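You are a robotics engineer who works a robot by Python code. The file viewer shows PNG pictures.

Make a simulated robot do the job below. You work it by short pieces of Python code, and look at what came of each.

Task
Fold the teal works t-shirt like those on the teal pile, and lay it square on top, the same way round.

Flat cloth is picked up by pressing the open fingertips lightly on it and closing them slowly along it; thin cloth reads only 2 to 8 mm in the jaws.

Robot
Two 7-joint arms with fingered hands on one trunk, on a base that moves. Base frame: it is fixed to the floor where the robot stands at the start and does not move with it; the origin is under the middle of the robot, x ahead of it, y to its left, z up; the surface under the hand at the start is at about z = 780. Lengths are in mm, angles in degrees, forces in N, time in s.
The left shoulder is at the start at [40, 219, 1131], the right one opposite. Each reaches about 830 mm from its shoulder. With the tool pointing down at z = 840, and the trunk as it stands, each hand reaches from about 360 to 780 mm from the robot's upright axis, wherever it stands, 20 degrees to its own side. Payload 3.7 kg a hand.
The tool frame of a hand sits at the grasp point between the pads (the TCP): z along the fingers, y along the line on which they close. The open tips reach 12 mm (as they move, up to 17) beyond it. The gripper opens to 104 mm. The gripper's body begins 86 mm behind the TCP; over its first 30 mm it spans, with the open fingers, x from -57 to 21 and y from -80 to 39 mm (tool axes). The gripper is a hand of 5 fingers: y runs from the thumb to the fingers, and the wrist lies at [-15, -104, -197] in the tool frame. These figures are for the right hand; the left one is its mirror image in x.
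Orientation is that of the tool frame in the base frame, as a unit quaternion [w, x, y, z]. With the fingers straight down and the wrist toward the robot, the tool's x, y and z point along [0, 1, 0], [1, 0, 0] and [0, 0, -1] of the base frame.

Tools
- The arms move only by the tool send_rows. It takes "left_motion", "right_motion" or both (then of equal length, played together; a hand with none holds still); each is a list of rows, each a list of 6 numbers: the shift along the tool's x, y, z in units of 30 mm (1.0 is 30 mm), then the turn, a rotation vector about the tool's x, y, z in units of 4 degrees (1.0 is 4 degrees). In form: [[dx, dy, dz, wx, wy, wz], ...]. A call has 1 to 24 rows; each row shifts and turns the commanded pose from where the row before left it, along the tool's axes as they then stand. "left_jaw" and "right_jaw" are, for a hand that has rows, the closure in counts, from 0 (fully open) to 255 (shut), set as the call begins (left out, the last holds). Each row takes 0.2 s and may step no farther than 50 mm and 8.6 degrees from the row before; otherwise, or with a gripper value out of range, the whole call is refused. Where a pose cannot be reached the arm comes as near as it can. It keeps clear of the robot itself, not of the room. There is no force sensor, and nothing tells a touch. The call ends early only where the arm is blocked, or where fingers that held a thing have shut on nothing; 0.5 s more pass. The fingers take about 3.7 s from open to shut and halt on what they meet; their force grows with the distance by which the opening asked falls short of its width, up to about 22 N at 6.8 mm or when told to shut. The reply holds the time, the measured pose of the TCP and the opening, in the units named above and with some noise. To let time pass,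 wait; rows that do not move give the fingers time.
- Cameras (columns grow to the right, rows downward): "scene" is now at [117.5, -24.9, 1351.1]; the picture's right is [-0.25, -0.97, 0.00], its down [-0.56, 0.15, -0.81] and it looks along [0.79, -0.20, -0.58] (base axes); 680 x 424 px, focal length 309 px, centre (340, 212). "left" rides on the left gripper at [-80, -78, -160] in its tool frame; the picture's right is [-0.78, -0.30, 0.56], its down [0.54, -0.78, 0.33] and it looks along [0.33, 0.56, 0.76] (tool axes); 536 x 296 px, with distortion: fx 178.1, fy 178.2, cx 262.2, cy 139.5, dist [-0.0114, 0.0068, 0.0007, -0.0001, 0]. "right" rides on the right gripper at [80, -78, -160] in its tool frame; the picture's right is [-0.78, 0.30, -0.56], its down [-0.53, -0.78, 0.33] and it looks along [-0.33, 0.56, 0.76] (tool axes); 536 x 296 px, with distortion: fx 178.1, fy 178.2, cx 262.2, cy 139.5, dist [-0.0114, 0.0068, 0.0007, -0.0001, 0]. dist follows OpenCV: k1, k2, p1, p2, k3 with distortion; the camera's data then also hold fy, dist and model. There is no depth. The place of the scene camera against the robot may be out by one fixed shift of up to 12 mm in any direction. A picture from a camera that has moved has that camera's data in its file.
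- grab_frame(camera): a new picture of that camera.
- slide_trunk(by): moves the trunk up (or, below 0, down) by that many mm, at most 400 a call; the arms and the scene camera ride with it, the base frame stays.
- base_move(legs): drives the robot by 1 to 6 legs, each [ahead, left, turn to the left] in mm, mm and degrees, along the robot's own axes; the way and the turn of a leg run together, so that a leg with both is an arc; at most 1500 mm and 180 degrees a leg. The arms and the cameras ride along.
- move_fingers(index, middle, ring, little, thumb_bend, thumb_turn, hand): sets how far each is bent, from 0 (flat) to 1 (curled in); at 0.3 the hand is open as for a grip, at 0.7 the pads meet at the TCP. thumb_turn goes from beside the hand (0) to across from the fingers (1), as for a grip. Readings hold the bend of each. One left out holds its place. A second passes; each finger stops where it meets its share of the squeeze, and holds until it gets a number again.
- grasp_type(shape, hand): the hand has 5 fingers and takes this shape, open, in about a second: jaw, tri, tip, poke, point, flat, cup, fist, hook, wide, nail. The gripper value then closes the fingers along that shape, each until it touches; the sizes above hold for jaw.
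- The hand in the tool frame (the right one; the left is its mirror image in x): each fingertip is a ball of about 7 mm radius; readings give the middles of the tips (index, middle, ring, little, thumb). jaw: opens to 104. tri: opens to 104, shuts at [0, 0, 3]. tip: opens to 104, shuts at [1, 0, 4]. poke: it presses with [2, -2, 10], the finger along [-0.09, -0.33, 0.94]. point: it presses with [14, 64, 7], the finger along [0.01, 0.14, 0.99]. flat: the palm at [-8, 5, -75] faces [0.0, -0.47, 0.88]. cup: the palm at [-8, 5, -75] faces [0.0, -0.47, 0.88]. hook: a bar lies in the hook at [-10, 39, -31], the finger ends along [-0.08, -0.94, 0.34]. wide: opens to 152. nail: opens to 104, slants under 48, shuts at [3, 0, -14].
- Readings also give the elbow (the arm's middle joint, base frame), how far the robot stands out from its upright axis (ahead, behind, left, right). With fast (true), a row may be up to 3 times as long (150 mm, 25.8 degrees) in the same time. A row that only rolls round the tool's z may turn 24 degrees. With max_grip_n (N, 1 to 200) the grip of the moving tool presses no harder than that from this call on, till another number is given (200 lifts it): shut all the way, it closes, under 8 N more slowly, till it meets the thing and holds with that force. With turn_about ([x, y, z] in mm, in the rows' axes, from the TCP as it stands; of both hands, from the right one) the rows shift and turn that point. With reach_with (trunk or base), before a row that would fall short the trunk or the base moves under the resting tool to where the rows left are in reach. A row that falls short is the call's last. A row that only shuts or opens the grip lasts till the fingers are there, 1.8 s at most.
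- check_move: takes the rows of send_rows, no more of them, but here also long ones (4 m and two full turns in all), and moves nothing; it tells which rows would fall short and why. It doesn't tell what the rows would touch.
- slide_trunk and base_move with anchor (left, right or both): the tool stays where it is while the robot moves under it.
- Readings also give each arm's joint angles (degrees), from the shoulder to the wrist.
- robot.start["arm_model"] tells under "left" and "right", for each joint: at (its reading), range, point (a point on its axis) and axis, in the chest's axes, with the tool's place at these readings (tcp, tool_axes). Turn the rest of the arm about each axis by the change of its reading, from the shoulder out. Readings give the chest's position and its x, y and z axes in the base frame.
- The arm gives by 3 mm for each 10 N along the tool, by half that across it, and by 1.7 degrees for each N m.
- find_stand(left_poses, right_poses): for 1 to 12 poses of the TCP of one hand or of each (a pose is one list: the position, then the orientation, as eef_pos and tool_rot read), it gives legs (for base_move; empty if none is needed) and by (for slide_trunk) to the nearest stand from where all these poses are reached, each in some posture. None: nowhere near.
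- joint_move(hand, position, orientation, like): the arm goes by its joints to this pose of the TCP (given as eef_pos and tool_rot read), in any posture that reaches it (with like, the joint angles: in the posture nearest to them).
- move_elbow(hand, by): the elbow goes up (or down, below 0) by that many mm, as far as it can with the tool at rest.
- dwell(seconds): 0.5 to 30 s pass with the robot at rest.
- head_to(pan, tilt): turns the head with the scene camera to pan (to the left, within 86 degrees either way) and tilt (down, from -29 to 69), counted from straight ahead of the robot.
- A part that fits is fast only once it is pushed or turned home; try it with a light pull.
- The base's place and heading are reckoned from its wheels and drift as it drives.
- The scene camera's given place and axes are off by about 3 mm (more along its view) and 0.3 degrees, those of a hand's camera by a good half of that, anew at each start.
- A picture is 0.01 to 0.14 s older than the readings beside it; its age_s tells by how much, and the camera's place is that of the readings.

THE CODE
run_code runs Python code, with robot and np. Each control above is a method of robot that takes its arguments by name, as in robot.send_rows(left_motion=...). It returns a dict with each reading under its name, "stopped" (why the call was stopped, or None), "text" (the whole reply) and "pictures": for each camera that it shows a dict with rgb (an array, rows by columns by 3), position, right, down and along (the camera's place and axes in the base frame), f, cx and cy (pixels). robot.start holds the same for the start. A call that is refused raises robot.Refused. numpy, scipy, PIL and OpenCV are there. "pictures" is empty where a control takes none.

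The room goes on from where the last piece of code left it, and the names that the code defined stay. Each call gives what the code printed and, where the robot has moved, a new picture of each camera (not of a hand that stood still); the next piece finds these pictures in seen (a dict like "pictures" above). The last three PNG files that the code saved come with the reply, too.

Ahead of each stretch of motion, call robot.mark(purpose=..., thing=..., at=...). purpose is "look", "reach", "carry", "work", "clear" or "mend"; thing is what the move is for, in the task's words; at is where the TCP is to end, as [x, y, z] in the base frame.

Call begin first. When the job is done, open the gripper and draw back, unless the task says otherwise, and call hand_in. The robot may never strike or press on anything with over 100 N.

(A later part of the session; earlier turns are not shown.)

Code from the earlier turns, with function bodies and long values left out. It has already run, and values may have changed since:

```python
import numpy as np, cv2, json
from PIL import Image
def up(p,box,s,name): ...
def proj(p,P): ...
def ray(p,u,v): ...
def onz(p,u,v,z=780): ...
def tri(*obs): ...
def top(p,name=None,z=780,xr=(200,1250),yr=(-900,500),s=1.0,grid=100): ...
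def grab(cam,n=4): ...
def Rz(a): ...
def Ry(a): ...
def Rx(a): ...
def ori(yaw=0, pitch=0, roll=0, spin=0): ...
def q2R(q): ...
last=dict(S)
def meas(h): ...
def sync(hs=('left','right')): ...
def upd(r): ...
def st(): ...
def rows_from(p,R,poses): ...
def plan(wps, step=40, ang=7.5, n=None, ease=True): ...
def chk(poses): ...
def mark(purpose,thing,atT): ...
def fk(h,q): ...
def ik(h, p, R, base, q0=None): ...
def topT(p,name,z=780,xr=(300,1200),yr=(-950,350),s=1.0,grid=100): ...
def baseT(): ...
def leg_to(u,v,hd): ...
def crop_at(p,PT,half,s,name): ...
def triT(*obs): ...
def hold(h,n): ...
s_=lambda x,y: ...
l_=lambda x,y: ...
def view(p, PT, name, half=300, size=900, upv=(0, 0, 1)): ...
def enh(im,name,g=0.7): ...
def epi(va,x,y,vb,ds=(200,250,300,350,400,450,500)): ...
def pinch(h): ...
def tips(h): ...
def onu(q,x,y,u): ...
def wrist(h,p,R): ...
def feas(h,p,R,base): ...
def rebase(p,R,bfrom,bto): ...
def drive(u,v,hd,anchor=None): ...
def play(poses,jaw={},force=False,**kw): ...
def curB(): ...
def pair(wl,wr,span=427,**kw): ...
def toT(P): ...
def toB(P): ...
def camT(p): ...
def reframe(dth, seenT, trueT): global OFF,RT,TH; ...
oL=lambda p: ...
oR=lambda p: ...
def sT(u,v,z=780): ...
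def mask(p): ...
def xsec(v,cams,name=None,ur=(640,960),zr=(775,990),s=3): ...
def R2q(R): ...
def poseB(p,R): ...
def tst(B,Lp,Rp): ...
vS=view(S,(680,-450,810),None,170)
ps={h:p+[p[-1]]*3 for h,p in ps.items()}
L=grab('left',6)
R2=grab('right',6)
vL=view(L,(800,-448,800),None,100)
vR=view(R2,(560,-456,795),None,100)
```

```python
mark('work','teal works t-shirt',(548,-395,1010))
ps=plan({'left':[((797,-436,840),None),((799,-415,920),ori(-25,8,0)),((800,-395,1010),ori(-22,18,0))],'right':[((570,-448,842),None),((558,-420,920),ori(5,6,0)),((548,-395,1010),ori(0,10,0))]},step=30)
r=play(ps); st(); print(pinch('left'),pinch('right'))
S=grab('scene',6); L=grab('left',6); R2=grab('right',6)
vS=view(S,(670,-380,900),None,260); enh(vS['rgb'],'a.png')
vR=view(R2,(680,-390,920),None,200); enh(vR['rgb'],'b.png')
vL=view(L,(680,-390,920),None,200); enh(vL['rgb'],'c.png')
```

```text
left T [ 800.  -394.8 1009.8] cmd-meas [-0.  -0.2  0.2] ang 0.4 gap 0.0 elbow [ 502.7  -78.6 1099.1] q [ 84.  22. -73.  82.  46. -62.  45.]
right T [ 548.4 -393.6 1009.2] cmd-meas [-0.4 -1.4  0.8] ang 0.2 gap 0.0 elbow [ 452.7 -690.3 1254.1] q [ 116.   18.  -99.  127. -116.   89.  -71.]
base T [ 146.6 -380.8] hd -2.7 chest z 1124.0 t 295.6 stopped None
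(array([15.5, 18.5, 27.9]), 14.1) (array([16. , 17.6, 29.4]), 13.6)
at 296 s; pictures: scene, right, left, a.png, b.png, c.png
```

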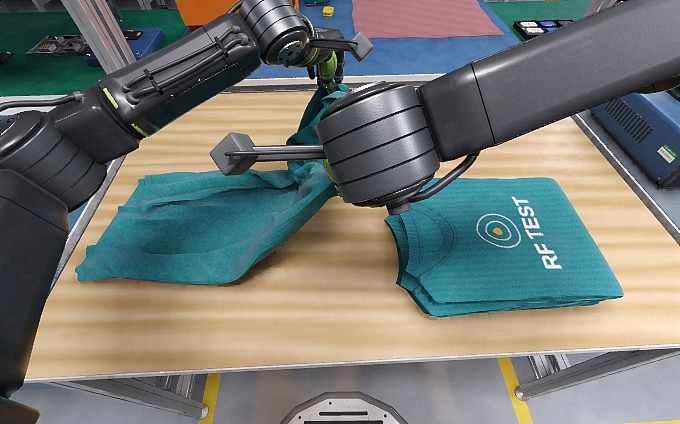

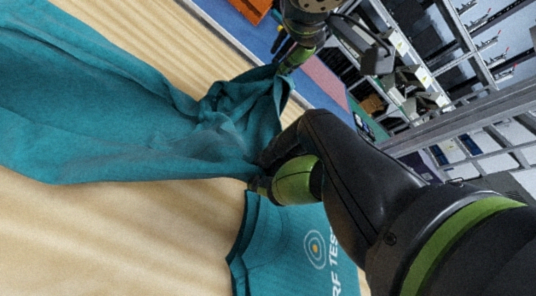

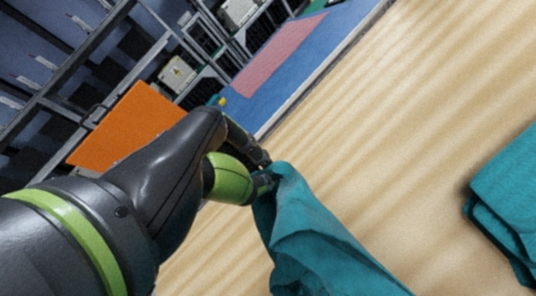

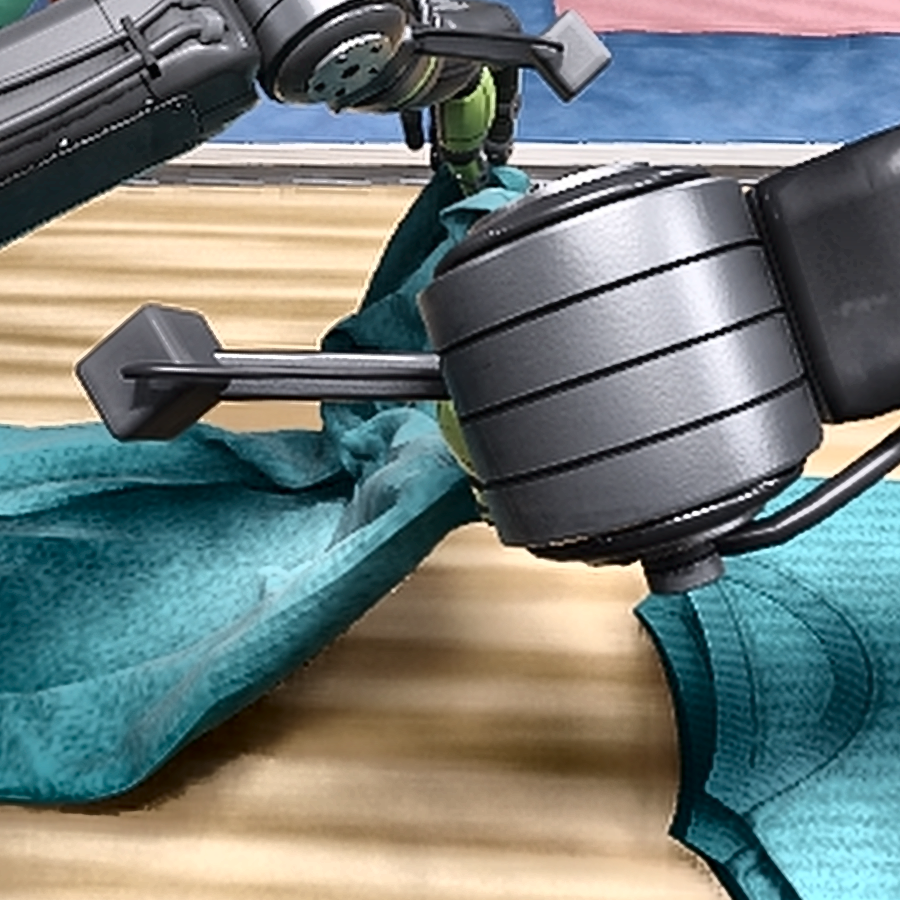

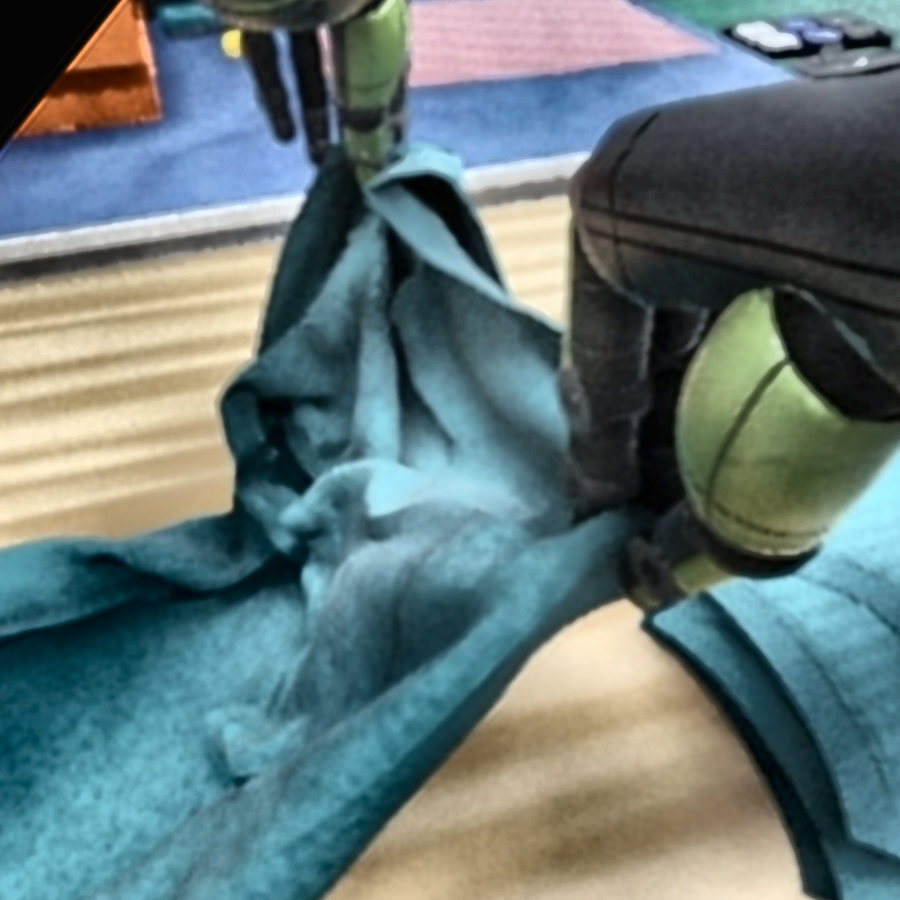

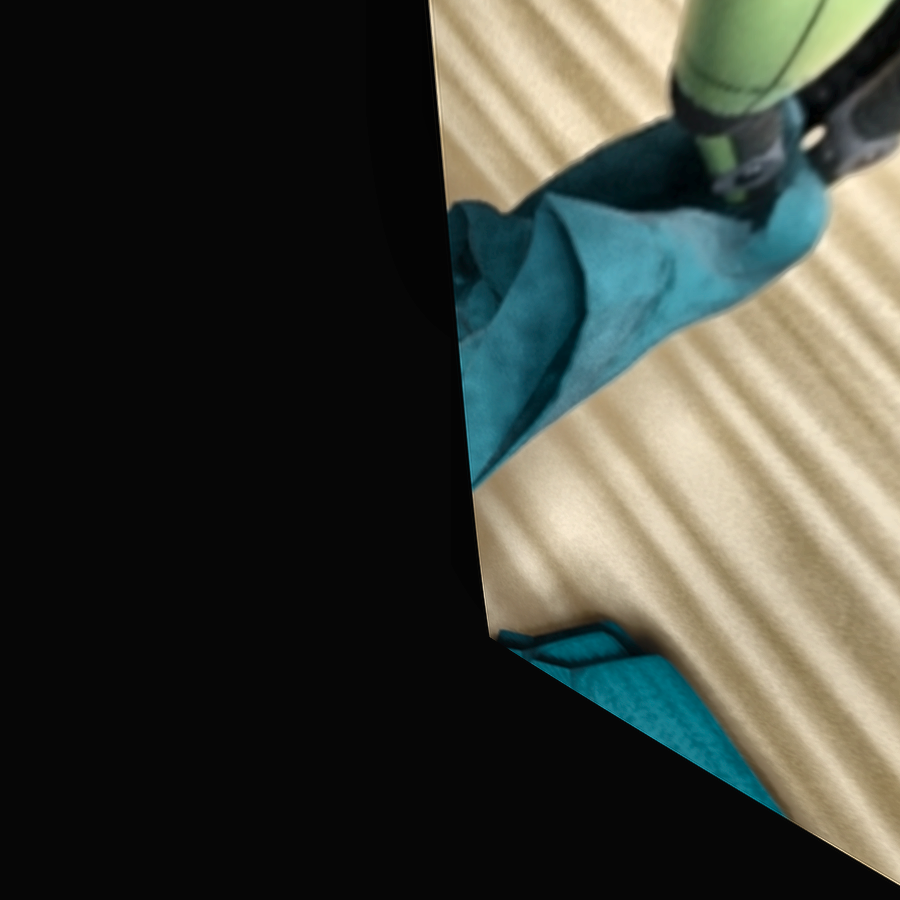

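```python
mark('work','teal works t-shirt',(532,-385,1140))
ps=plan({'left':[((812,-395,1155),ori(-20,32,0))],'right':[((532,-385,1140),ori(0,20,0))]},step=25)
r=play(ps); st(); print(pinch('left'),pinch('right'))
S=grab('scene',6); L=grab('left',6); R2=grab('right',6)
topT(S,'t.png',785,(250,1000),(-950,250),1.0,100)
vR=view(R2,(680,-360,980),None,260); enh(vR['rgb'],'b.png')
vL=view(L,(680,-420,1050),None,200); enh(vL['rgb'],'c.png')
```

```text
left T [ 812.1 -394.9 1155. ] cmd-meas [-0.1 -0.1  0. ] ang 0.1 gap 0.0 elbow [ 502.8  -80.7 1149. ] q [ 93.  21. -67.  83.  42. -63.  47.]
right T [ 532.5 -383.8 1139.6] cmd-meas [-0.5 -1.2  0.4] ang 0.3 gap 0.0 elbow [ 412.4 -686.1 1320. ] q [ 129.   17.  -86.  124. -106.   96.  -76.]
base T [ 146.6 -380.8] hd -2.7 chest z 1124.9 t 298.3 stopped None
(array([15.5, 17.9, 27.9]), 13.8) (array([16. , 18.5, 29.4]), 14.3)
at 300 s; pictures: scene, right, left, t.png, b.png, c.png
```

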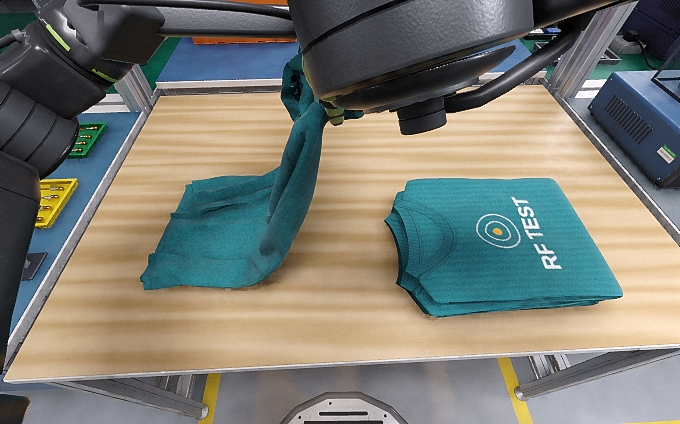

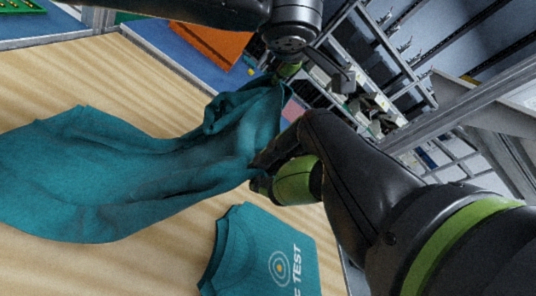

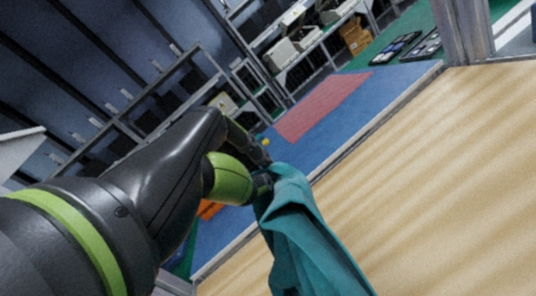

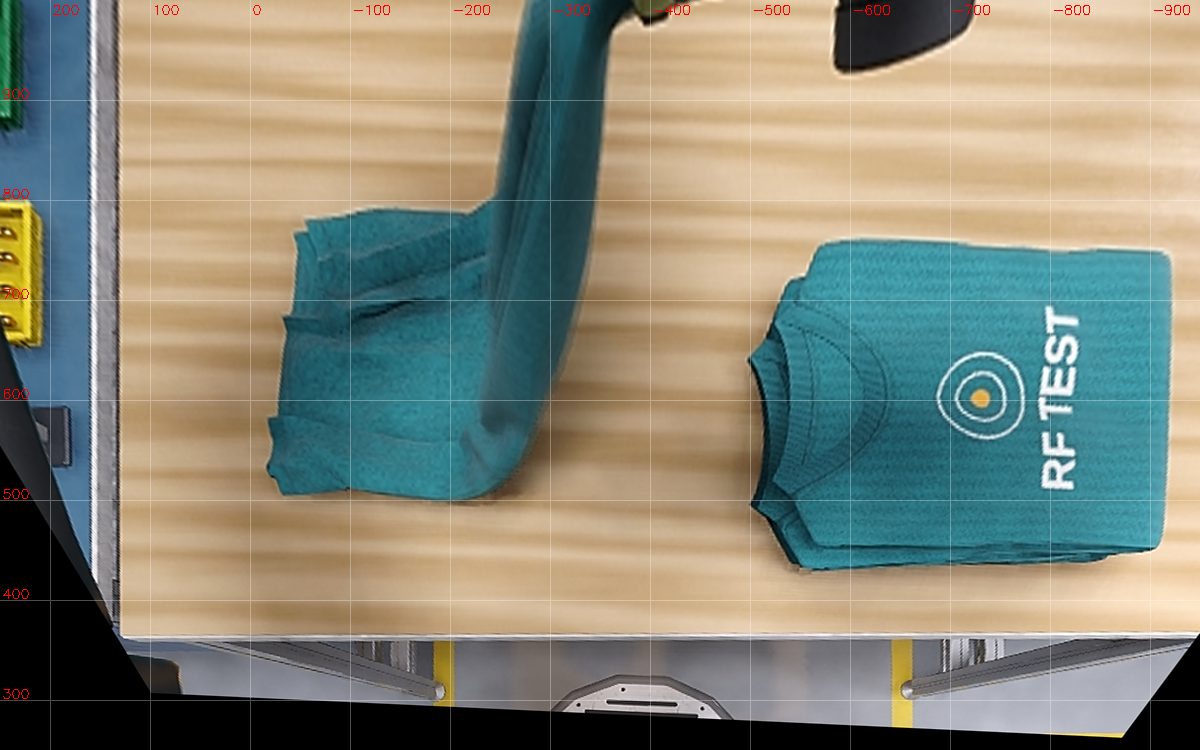

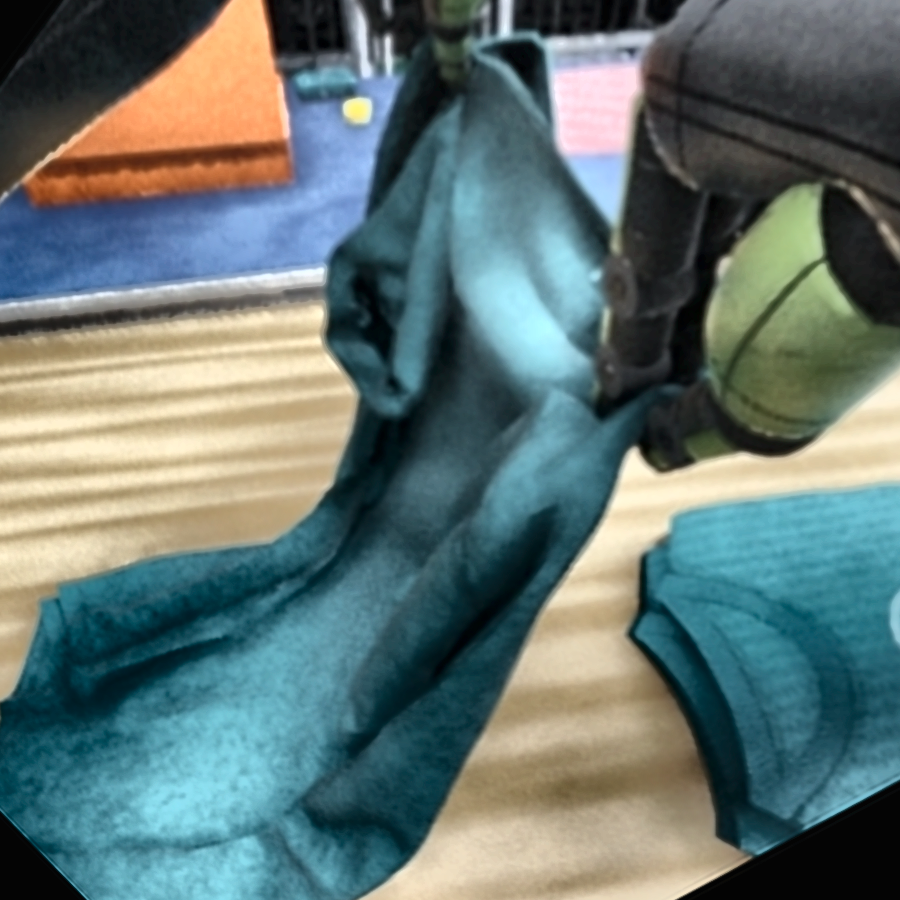

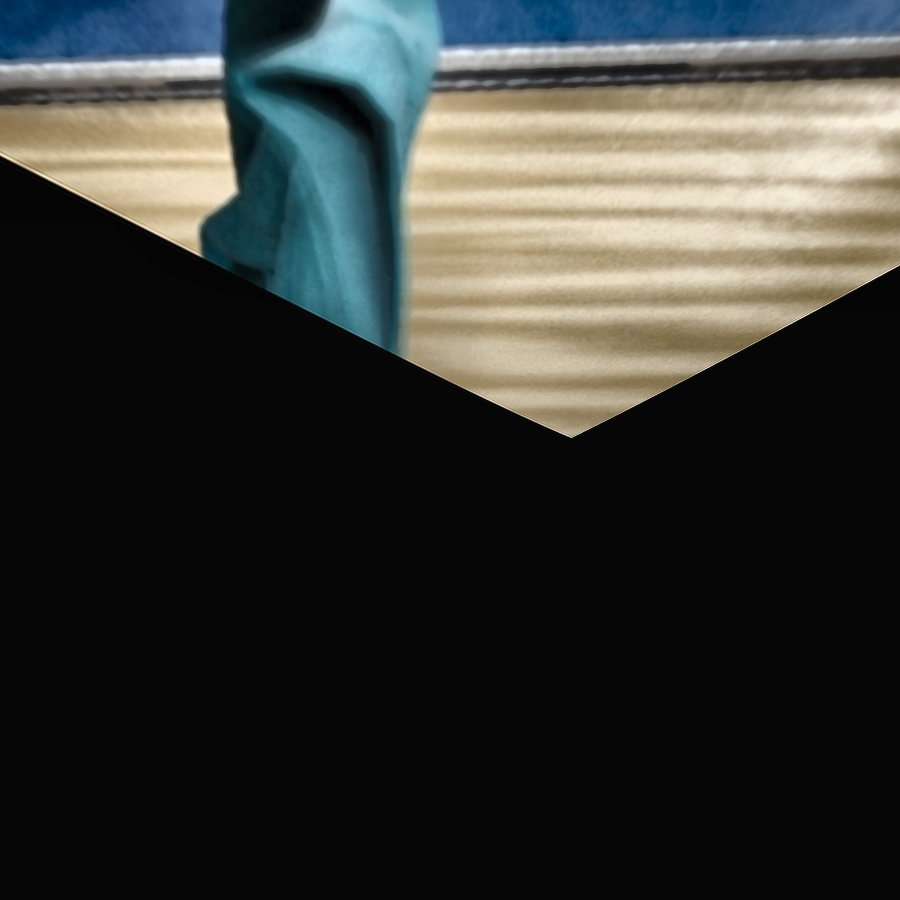

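```python
mark('work','teal works t-shirt',(516,-445,1090))
ps=plan({'left':[((800,-435,1150),None),((794,-464,1140),None),((792,-445,1092),ori(-20,26,0))],'right':[((522,-435,1146),None),((516,-472,1146),None),((516,-445,1090),ori(0,14,0))]},step=22)
r=play(ps); st(); print(pinch('left'),pinch('right'))
S=grab('scene',6); L=grab('left',6); R2=grab('right',6)
topT(S,'t.png',785,(250,1000),(-950,250),1.0,100)
topT(R2,'c.png',785,(400,900),(-600,50),1.5,50)
vR=view(R2,(660,-400,930),None,260); enh(vR['rgb'],'b.png')
```

```text
left T [ 792.  -445.1 1092.1] cmd-meas [ 0.   0.1 -0.1] ang 0.5 gap 0.0 elbow [ 511.2 -114.9 1130.2] q [ 90.  15. -71.  83.  39. -67.  52.]
right T [ 515.6 -444.1 1089.4] cmd-meas [ 0.4 -0.9  0.6] ang 0.1 gap 0.0 elbow [ 406.8 -747.5 1288.1] q [ 124.   29.  -88.  136. -106.   94.  -76.]
base T [ 146.6 -380.8] hd -2.7 chest z 1124.9 t 302.0 stopped None
(array([15.5, 17.9, 27.9]), 13.8) (array([16.9, 18.1, 26.9]), 15.2)
at 303 s; pictures: scene, right, left, t.png, c.png, b.png
```

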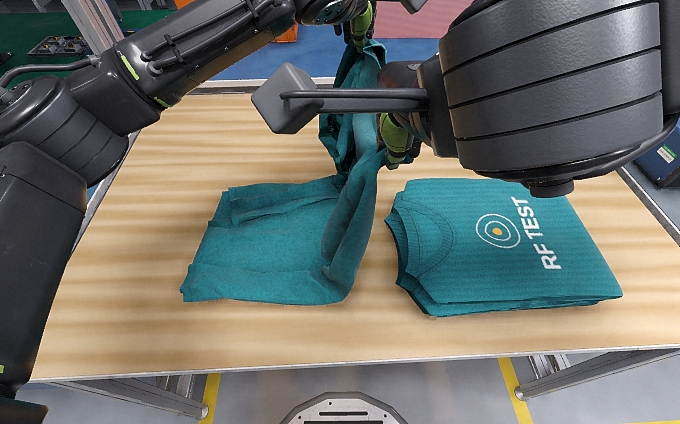

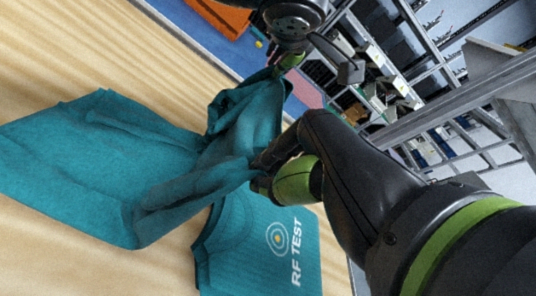

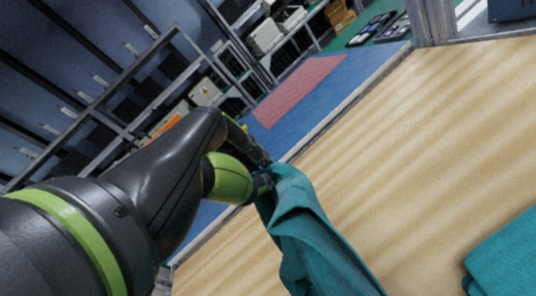

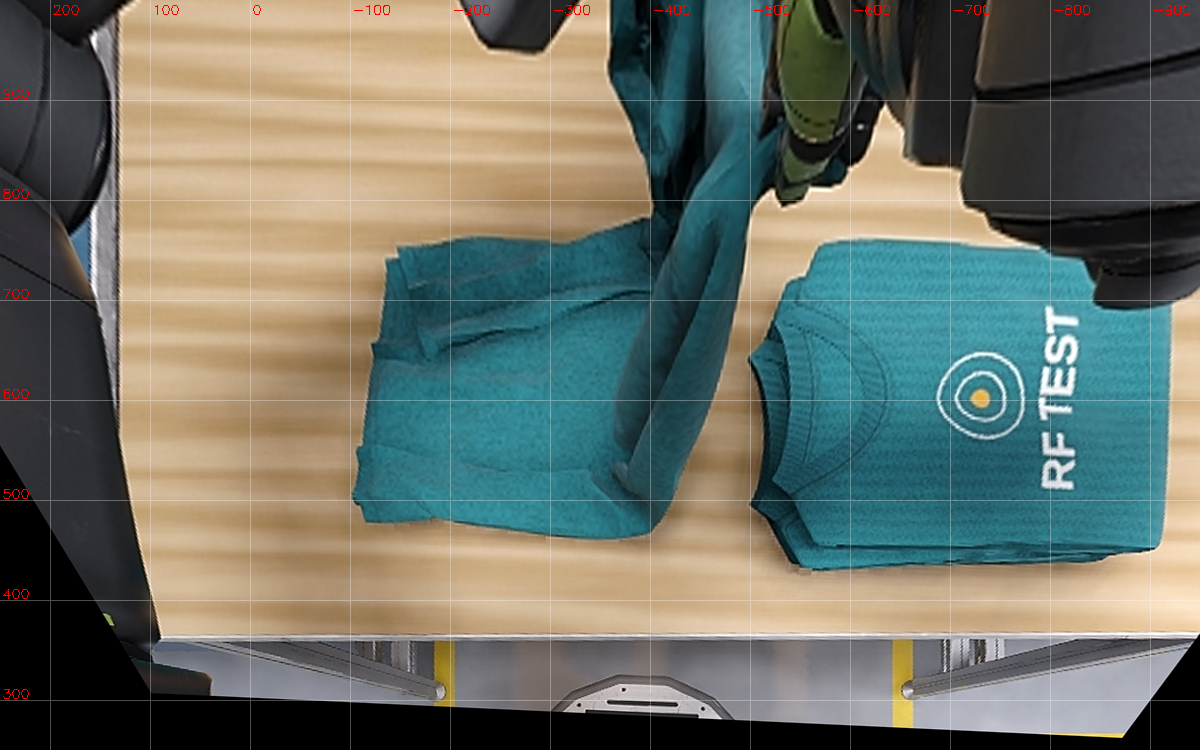

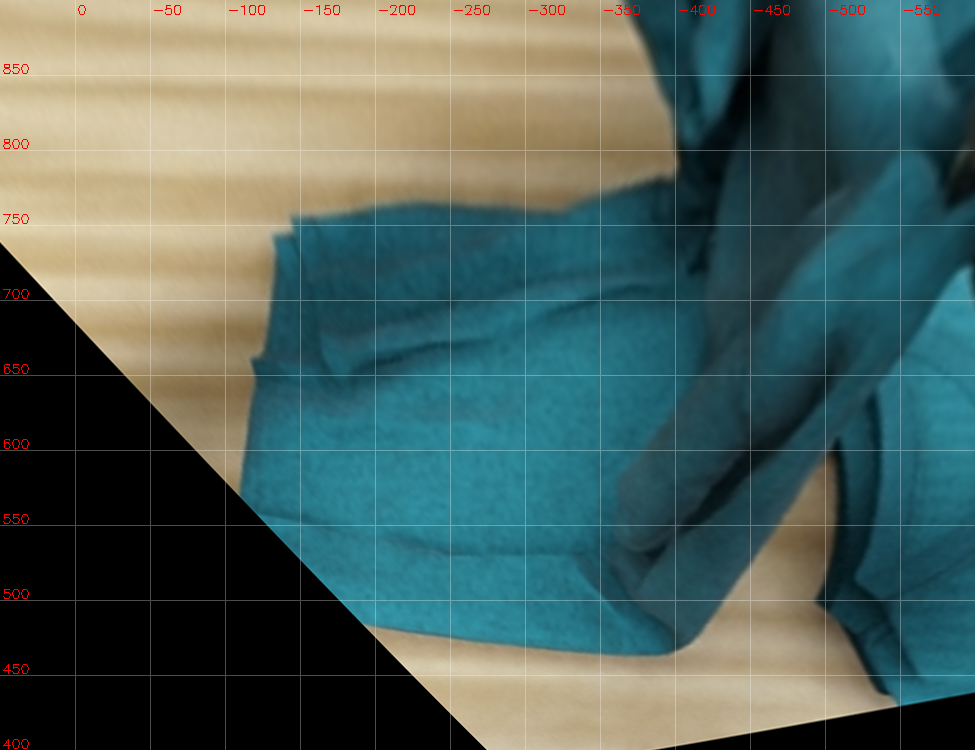

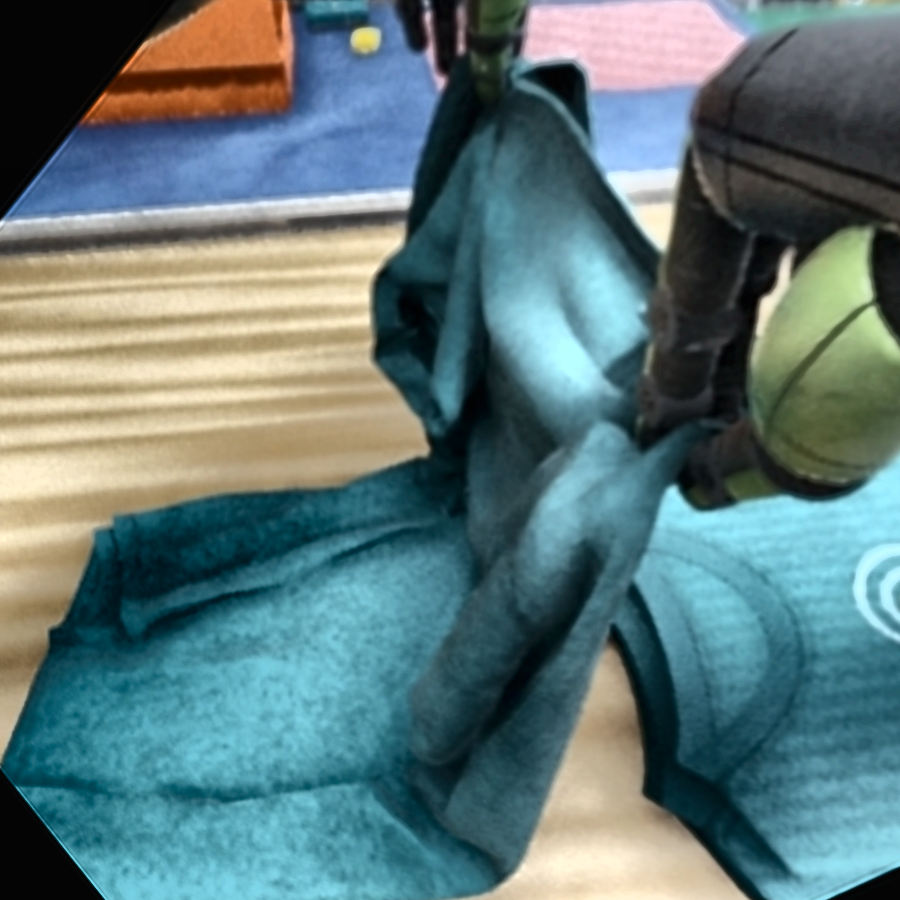

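```python
qL=np.array(last['left_joint angles']); qR=np.array(last['right_joint angles'])
for B in [(135,-230,-2.7,1124),(130,-190,-2.7,1124)]:
    tst(B,[((750,-215,1062),ori(-15,20,-5)),((764,-70,835),ori(-15,0,-25)),((765,-370,797),ori(-25,0,0))],[((482,-215,1062),ori(10,10,-5)),((492,-70,832),ori(15,0,-25)),((492,-70,832),ori(25,0,-15)),((492,-70,832),ori(10,-10,-25)),((480,-370,795),ori(0,4,0))])
```

```text
(135, -230, -2.7, 1124)
   left (750, -215, 1062) [ 85.  28. -68.  95.  46. -71.  54.] 0.0 [ 476.  108. 1110.]
   left (764, -70, 835) [ 57.  39. -55.  71.  78. -53.  15.] 0.0 [414. 165. 997.]
   left (765, -370, 797) [ 70. -10. -76.  39.  46. -53.  32.] 0.0 [ 472. -100. 1026.]
   right (482, -215, 1062) [ 122.   13.  -89.  128. -105.   92.  -77.] 0.0 [ 424. -513. 1293.]
   right (492, -70, 832) [  62.  -20.  -91.   88. -158.  112. -111.] 12.9 [ 426. -335.  990.]
   right (492, -70, 832) [  95.  -20. -111.   96. -126.   81.  -87.] 0.0 [ 459. -338. 1142.]
   right (492, -70, 832) [  68.  -20.  -90.   83. -142.  109. -108.] 21.2 [ 439. -336. 1018.]
   right (480, -370, 795) [  88.   39. -126.  140. -161.   83.  -65.] 0.0 [ 410. -648. 1103.]
(130, -190, -2.7, 1124)
   left (750, -215, 1062) [ 86.  22. -69.  91.  43. -71.  56.] 0.0 [ 484.  113. 1113.]
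   left (764, -70, 835) [ 59.  35. -58.  71.  74. -52.  20.] 0.0 [423. 184. 997.]
   left (765, -370, 797) [ 75. -20. -90.  22.  62. -44.  30.] 6.3 [ 453. -113. 1051.]
   right (482, -215, 1062) [ 122.   21.  -89.  133. -105.   91.  -80.] 0.0 [ 409. -518. 1285.]
   right (492, -70, 832) [  86.  -20. -108.   93. -129.  101.  -90.] 0.0 [ 453. -298. 1101.]
   right (492, -70, 832) [  97.  -14. -114.  104. -127.   80.  -85.] 0.0 [ 463. -330. 1155.]
   right (492, -70, 832) [  84.  -20. -103.   85. -122.  101.  -97.] 0.0 [ 452. -297. 1091.]
   right (480, -370, 795) [  95.   46. -133.  140. -161.   74.  -67.] 5.4 [ 379. -638. 1131.]
at 303 s; pictures: none, as the robot has not moved
```

```python
mark('work','teal works t-shirt',(490,-100,915))
r=drive(130,-213,-2.7); st()
ps=plan({'left':[((752,-205,1052),ori(-16,18,-5)),((745,-140,988),ori(-15,10,-12)),((752,-100,918),ori(-15,4,-18))],'right':[((484,-205,1050),ori(10,9,-4)),((480,-140,986),ori(16,5,-9)),((486,-100,915),ori(20,2,-12))]},step=25)
r=play(ps); st(); print(pinch('left'),pinch('right'))
S=grab('scene',6); L=grab('left',6); R2=grab('right',6)
topT(S,'t.png',810,(250,1000),(-950,250),1.0,100)
vS=view(S,(620,-230,840),None,260); enh(vS['rgb'],'b.png')
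vL=view(L,(700,-250,840),None,220); enh(vL['rgb'],'c.png')
```

```text
left T [ 776.6 -272.6 1092.6] cmd-meas [0. 0. 0.] ang 0.0 gap 0.0 elbow [ 496.    55.4 1129.8] q [ 90.  15. -71.  82.  39. -67.  52.]
right T [ 500.1 -272.1 1089.3] cmd-meas [0. 0. 0.] ang 0.0 gap 0.0 elbow [ 393.2 -576.4 1287.8] q [ 124.   29.  -88.  136. -106.   94.  -76.]
base T [ 131.8 -210.3] hd -2.6 chest z 1125.0 t 305.2 stopped None
left T [752.3 -99.3 918.5] cmd-meas [-0.3 -0.7 -0.5] ang 0.2 gap 0.0 elbow [ 432.8  185.9 1048. ] q [ 70.  40. -65.  85.  67. -57.  35.]
right T [ 486.4 -100.3  914.6] cmd-meas [-0.4  0.3  0.4] ang 0.3 gap 0.0 elbow [ 472.9 -382.6 1169.1] q [  98.   -8.  -99.  111. -124.   93.  -85.]
base T [ 131.7 -210.3] hd -2.7 chest z 1125.9 t 308.2 stopped None
(array([15.5, 17.8, 27.9]), 13.8) (array([16.9, 16.1, 27.7]), 14.2)
at 309 s; pictures: scene, right, left, t.png, b.png, c.png
```

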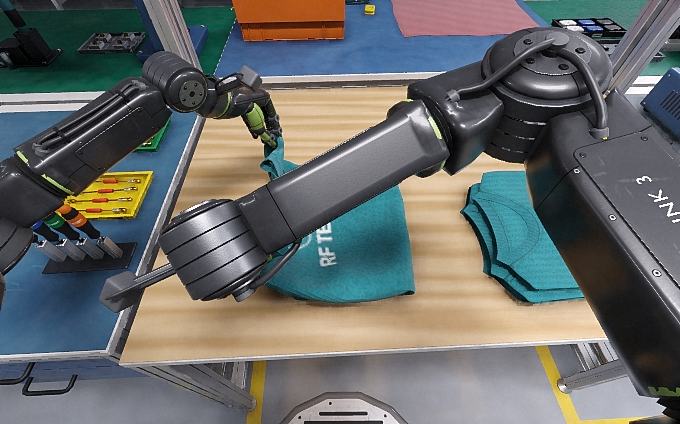

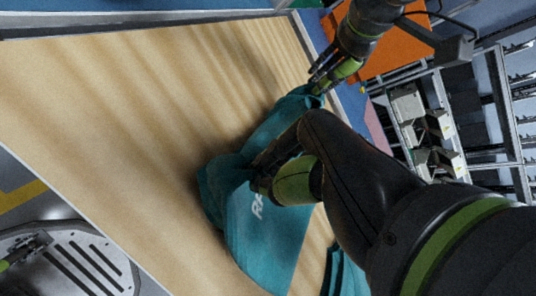

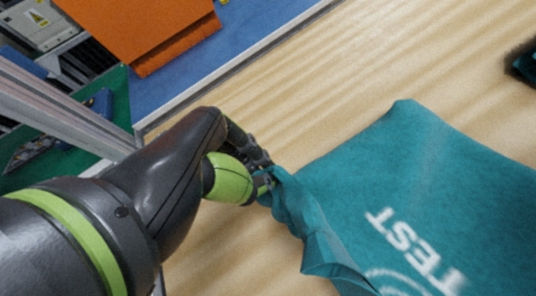

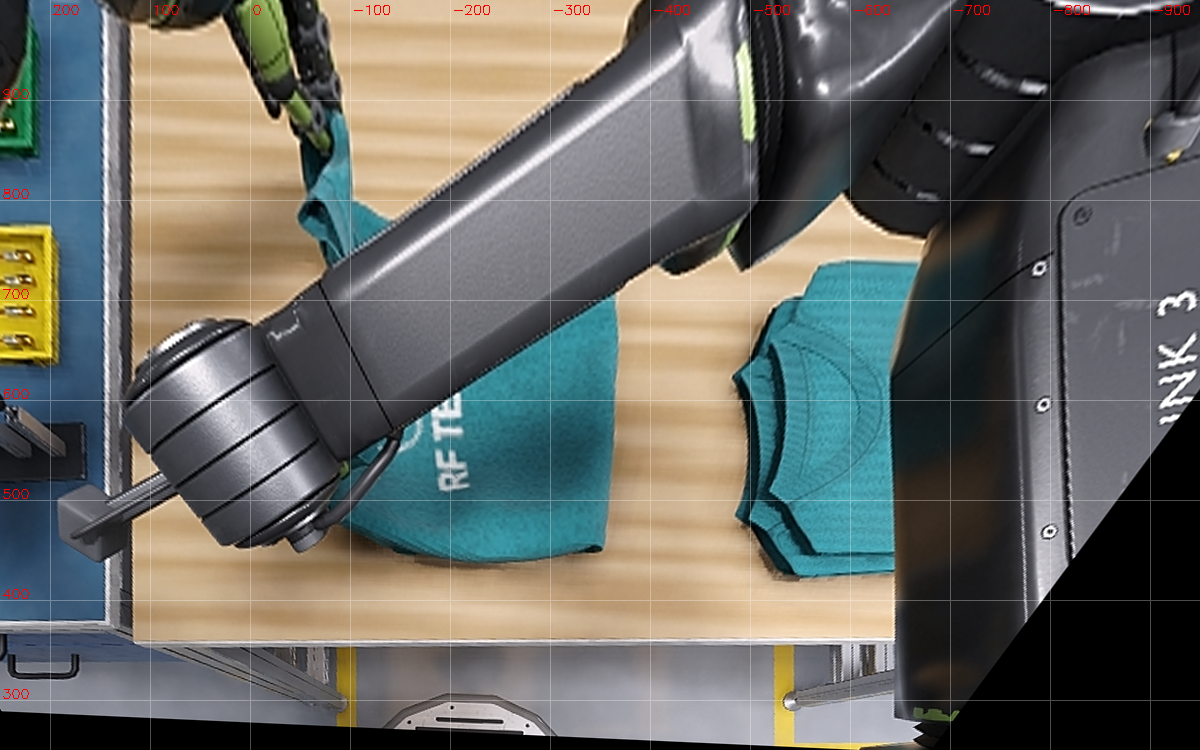

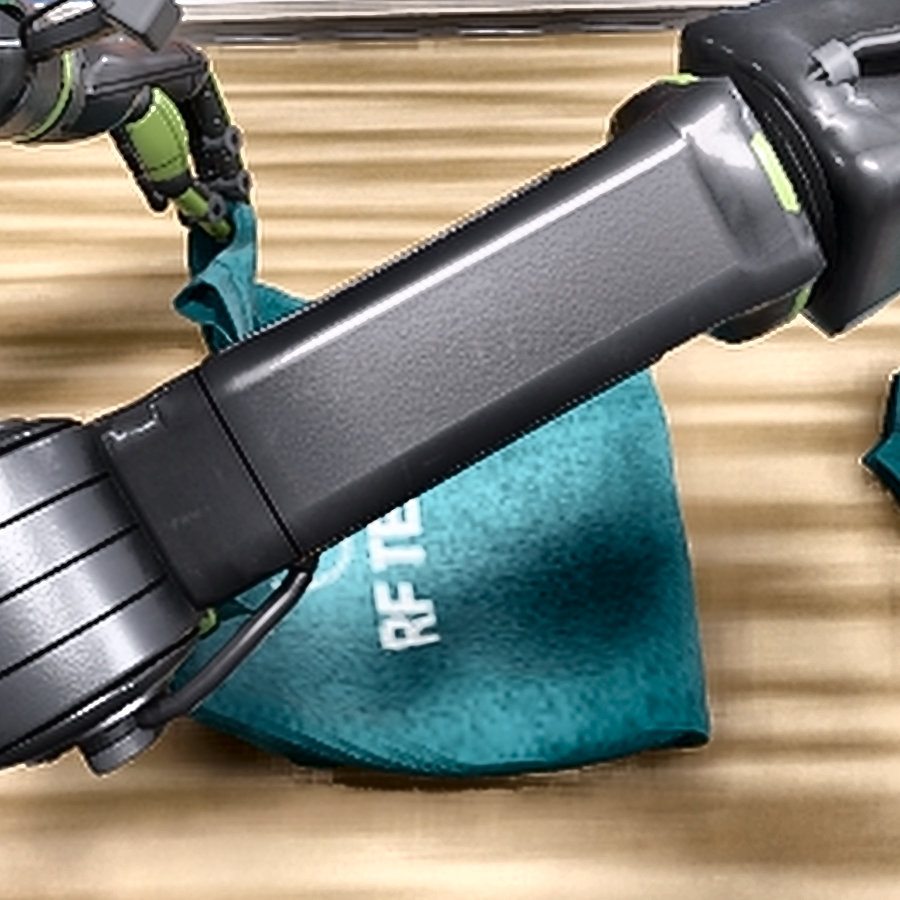

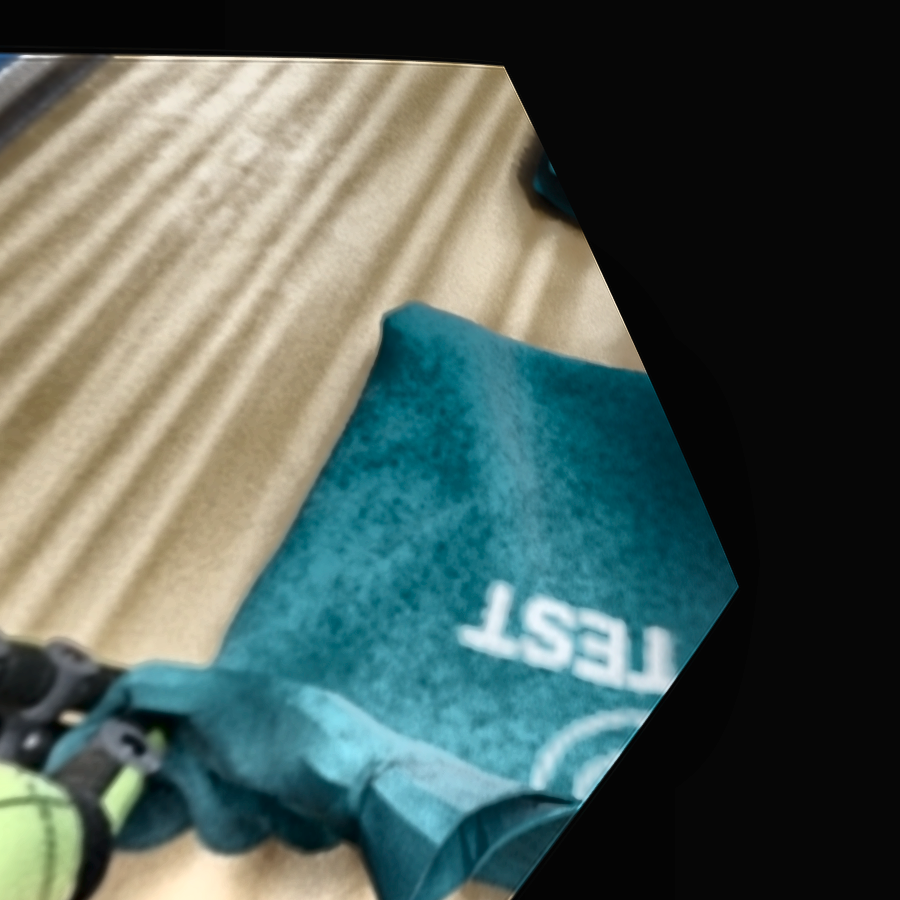

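```python
topT(L,'a.png',805,(420,860),(-560,0),1.8,50)
topT(R2,'b.png',795,(380,820),(-560,0),1.8,50)
topT(S,'c.png',800,(380,820),(-560,0),1.8,50)
```

```text
at 309 s; pictures: a.png, b.png, c.png
```

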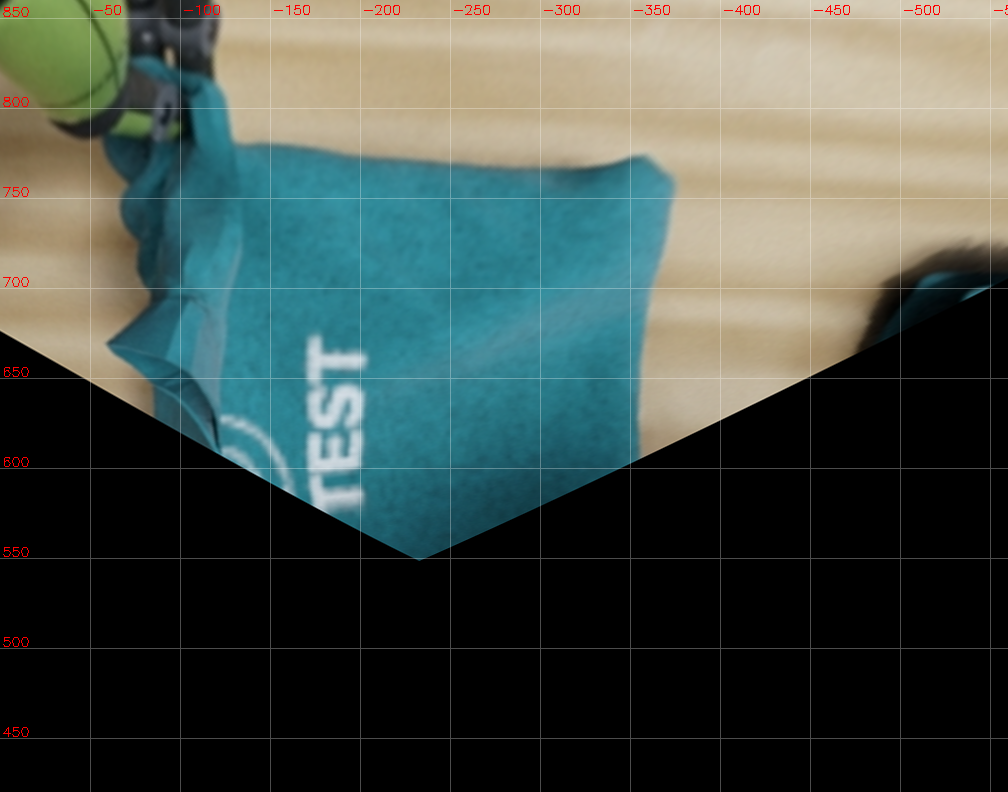

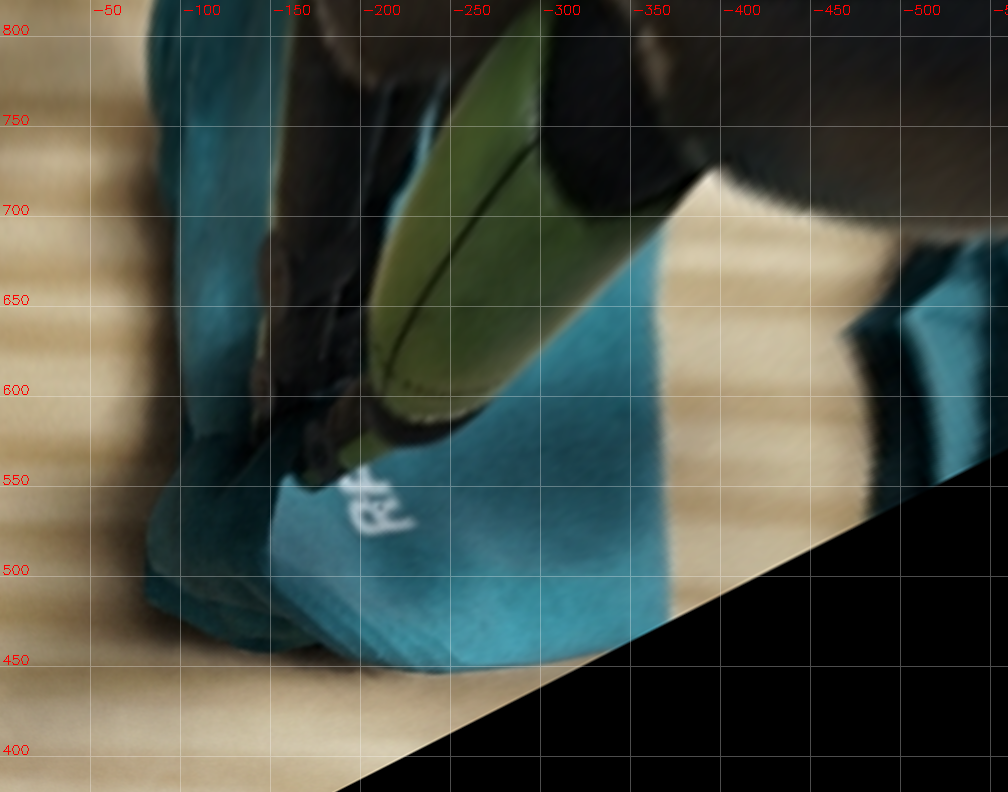

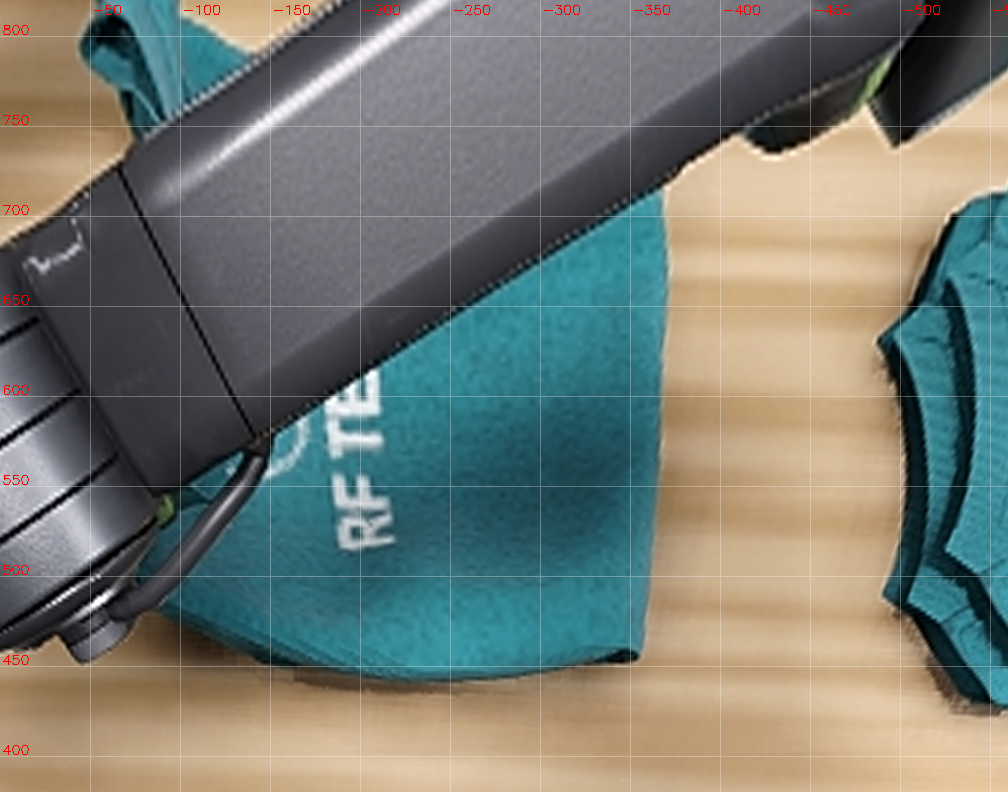

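```python
P0=robot.start['pictures']['scene']
Image.fromarray(P0['rgb']).resize((1360,848),Image.LANCZOS).save('s.png')
topT(P0,'t.png',785,(250,1200),(-1000,250),1.0,100)
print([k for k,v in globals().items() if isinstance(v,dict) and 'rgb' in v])
```

```text
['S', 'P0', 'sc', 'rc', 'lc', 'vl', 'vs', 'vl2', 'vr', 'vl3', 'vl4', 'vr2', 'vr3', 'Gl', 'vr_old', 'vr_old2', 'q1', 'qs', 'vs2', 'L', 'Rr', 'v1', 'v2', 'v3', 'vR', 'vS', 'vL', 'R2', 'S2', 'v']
at 309 s; pictures: s.png, t.png
```

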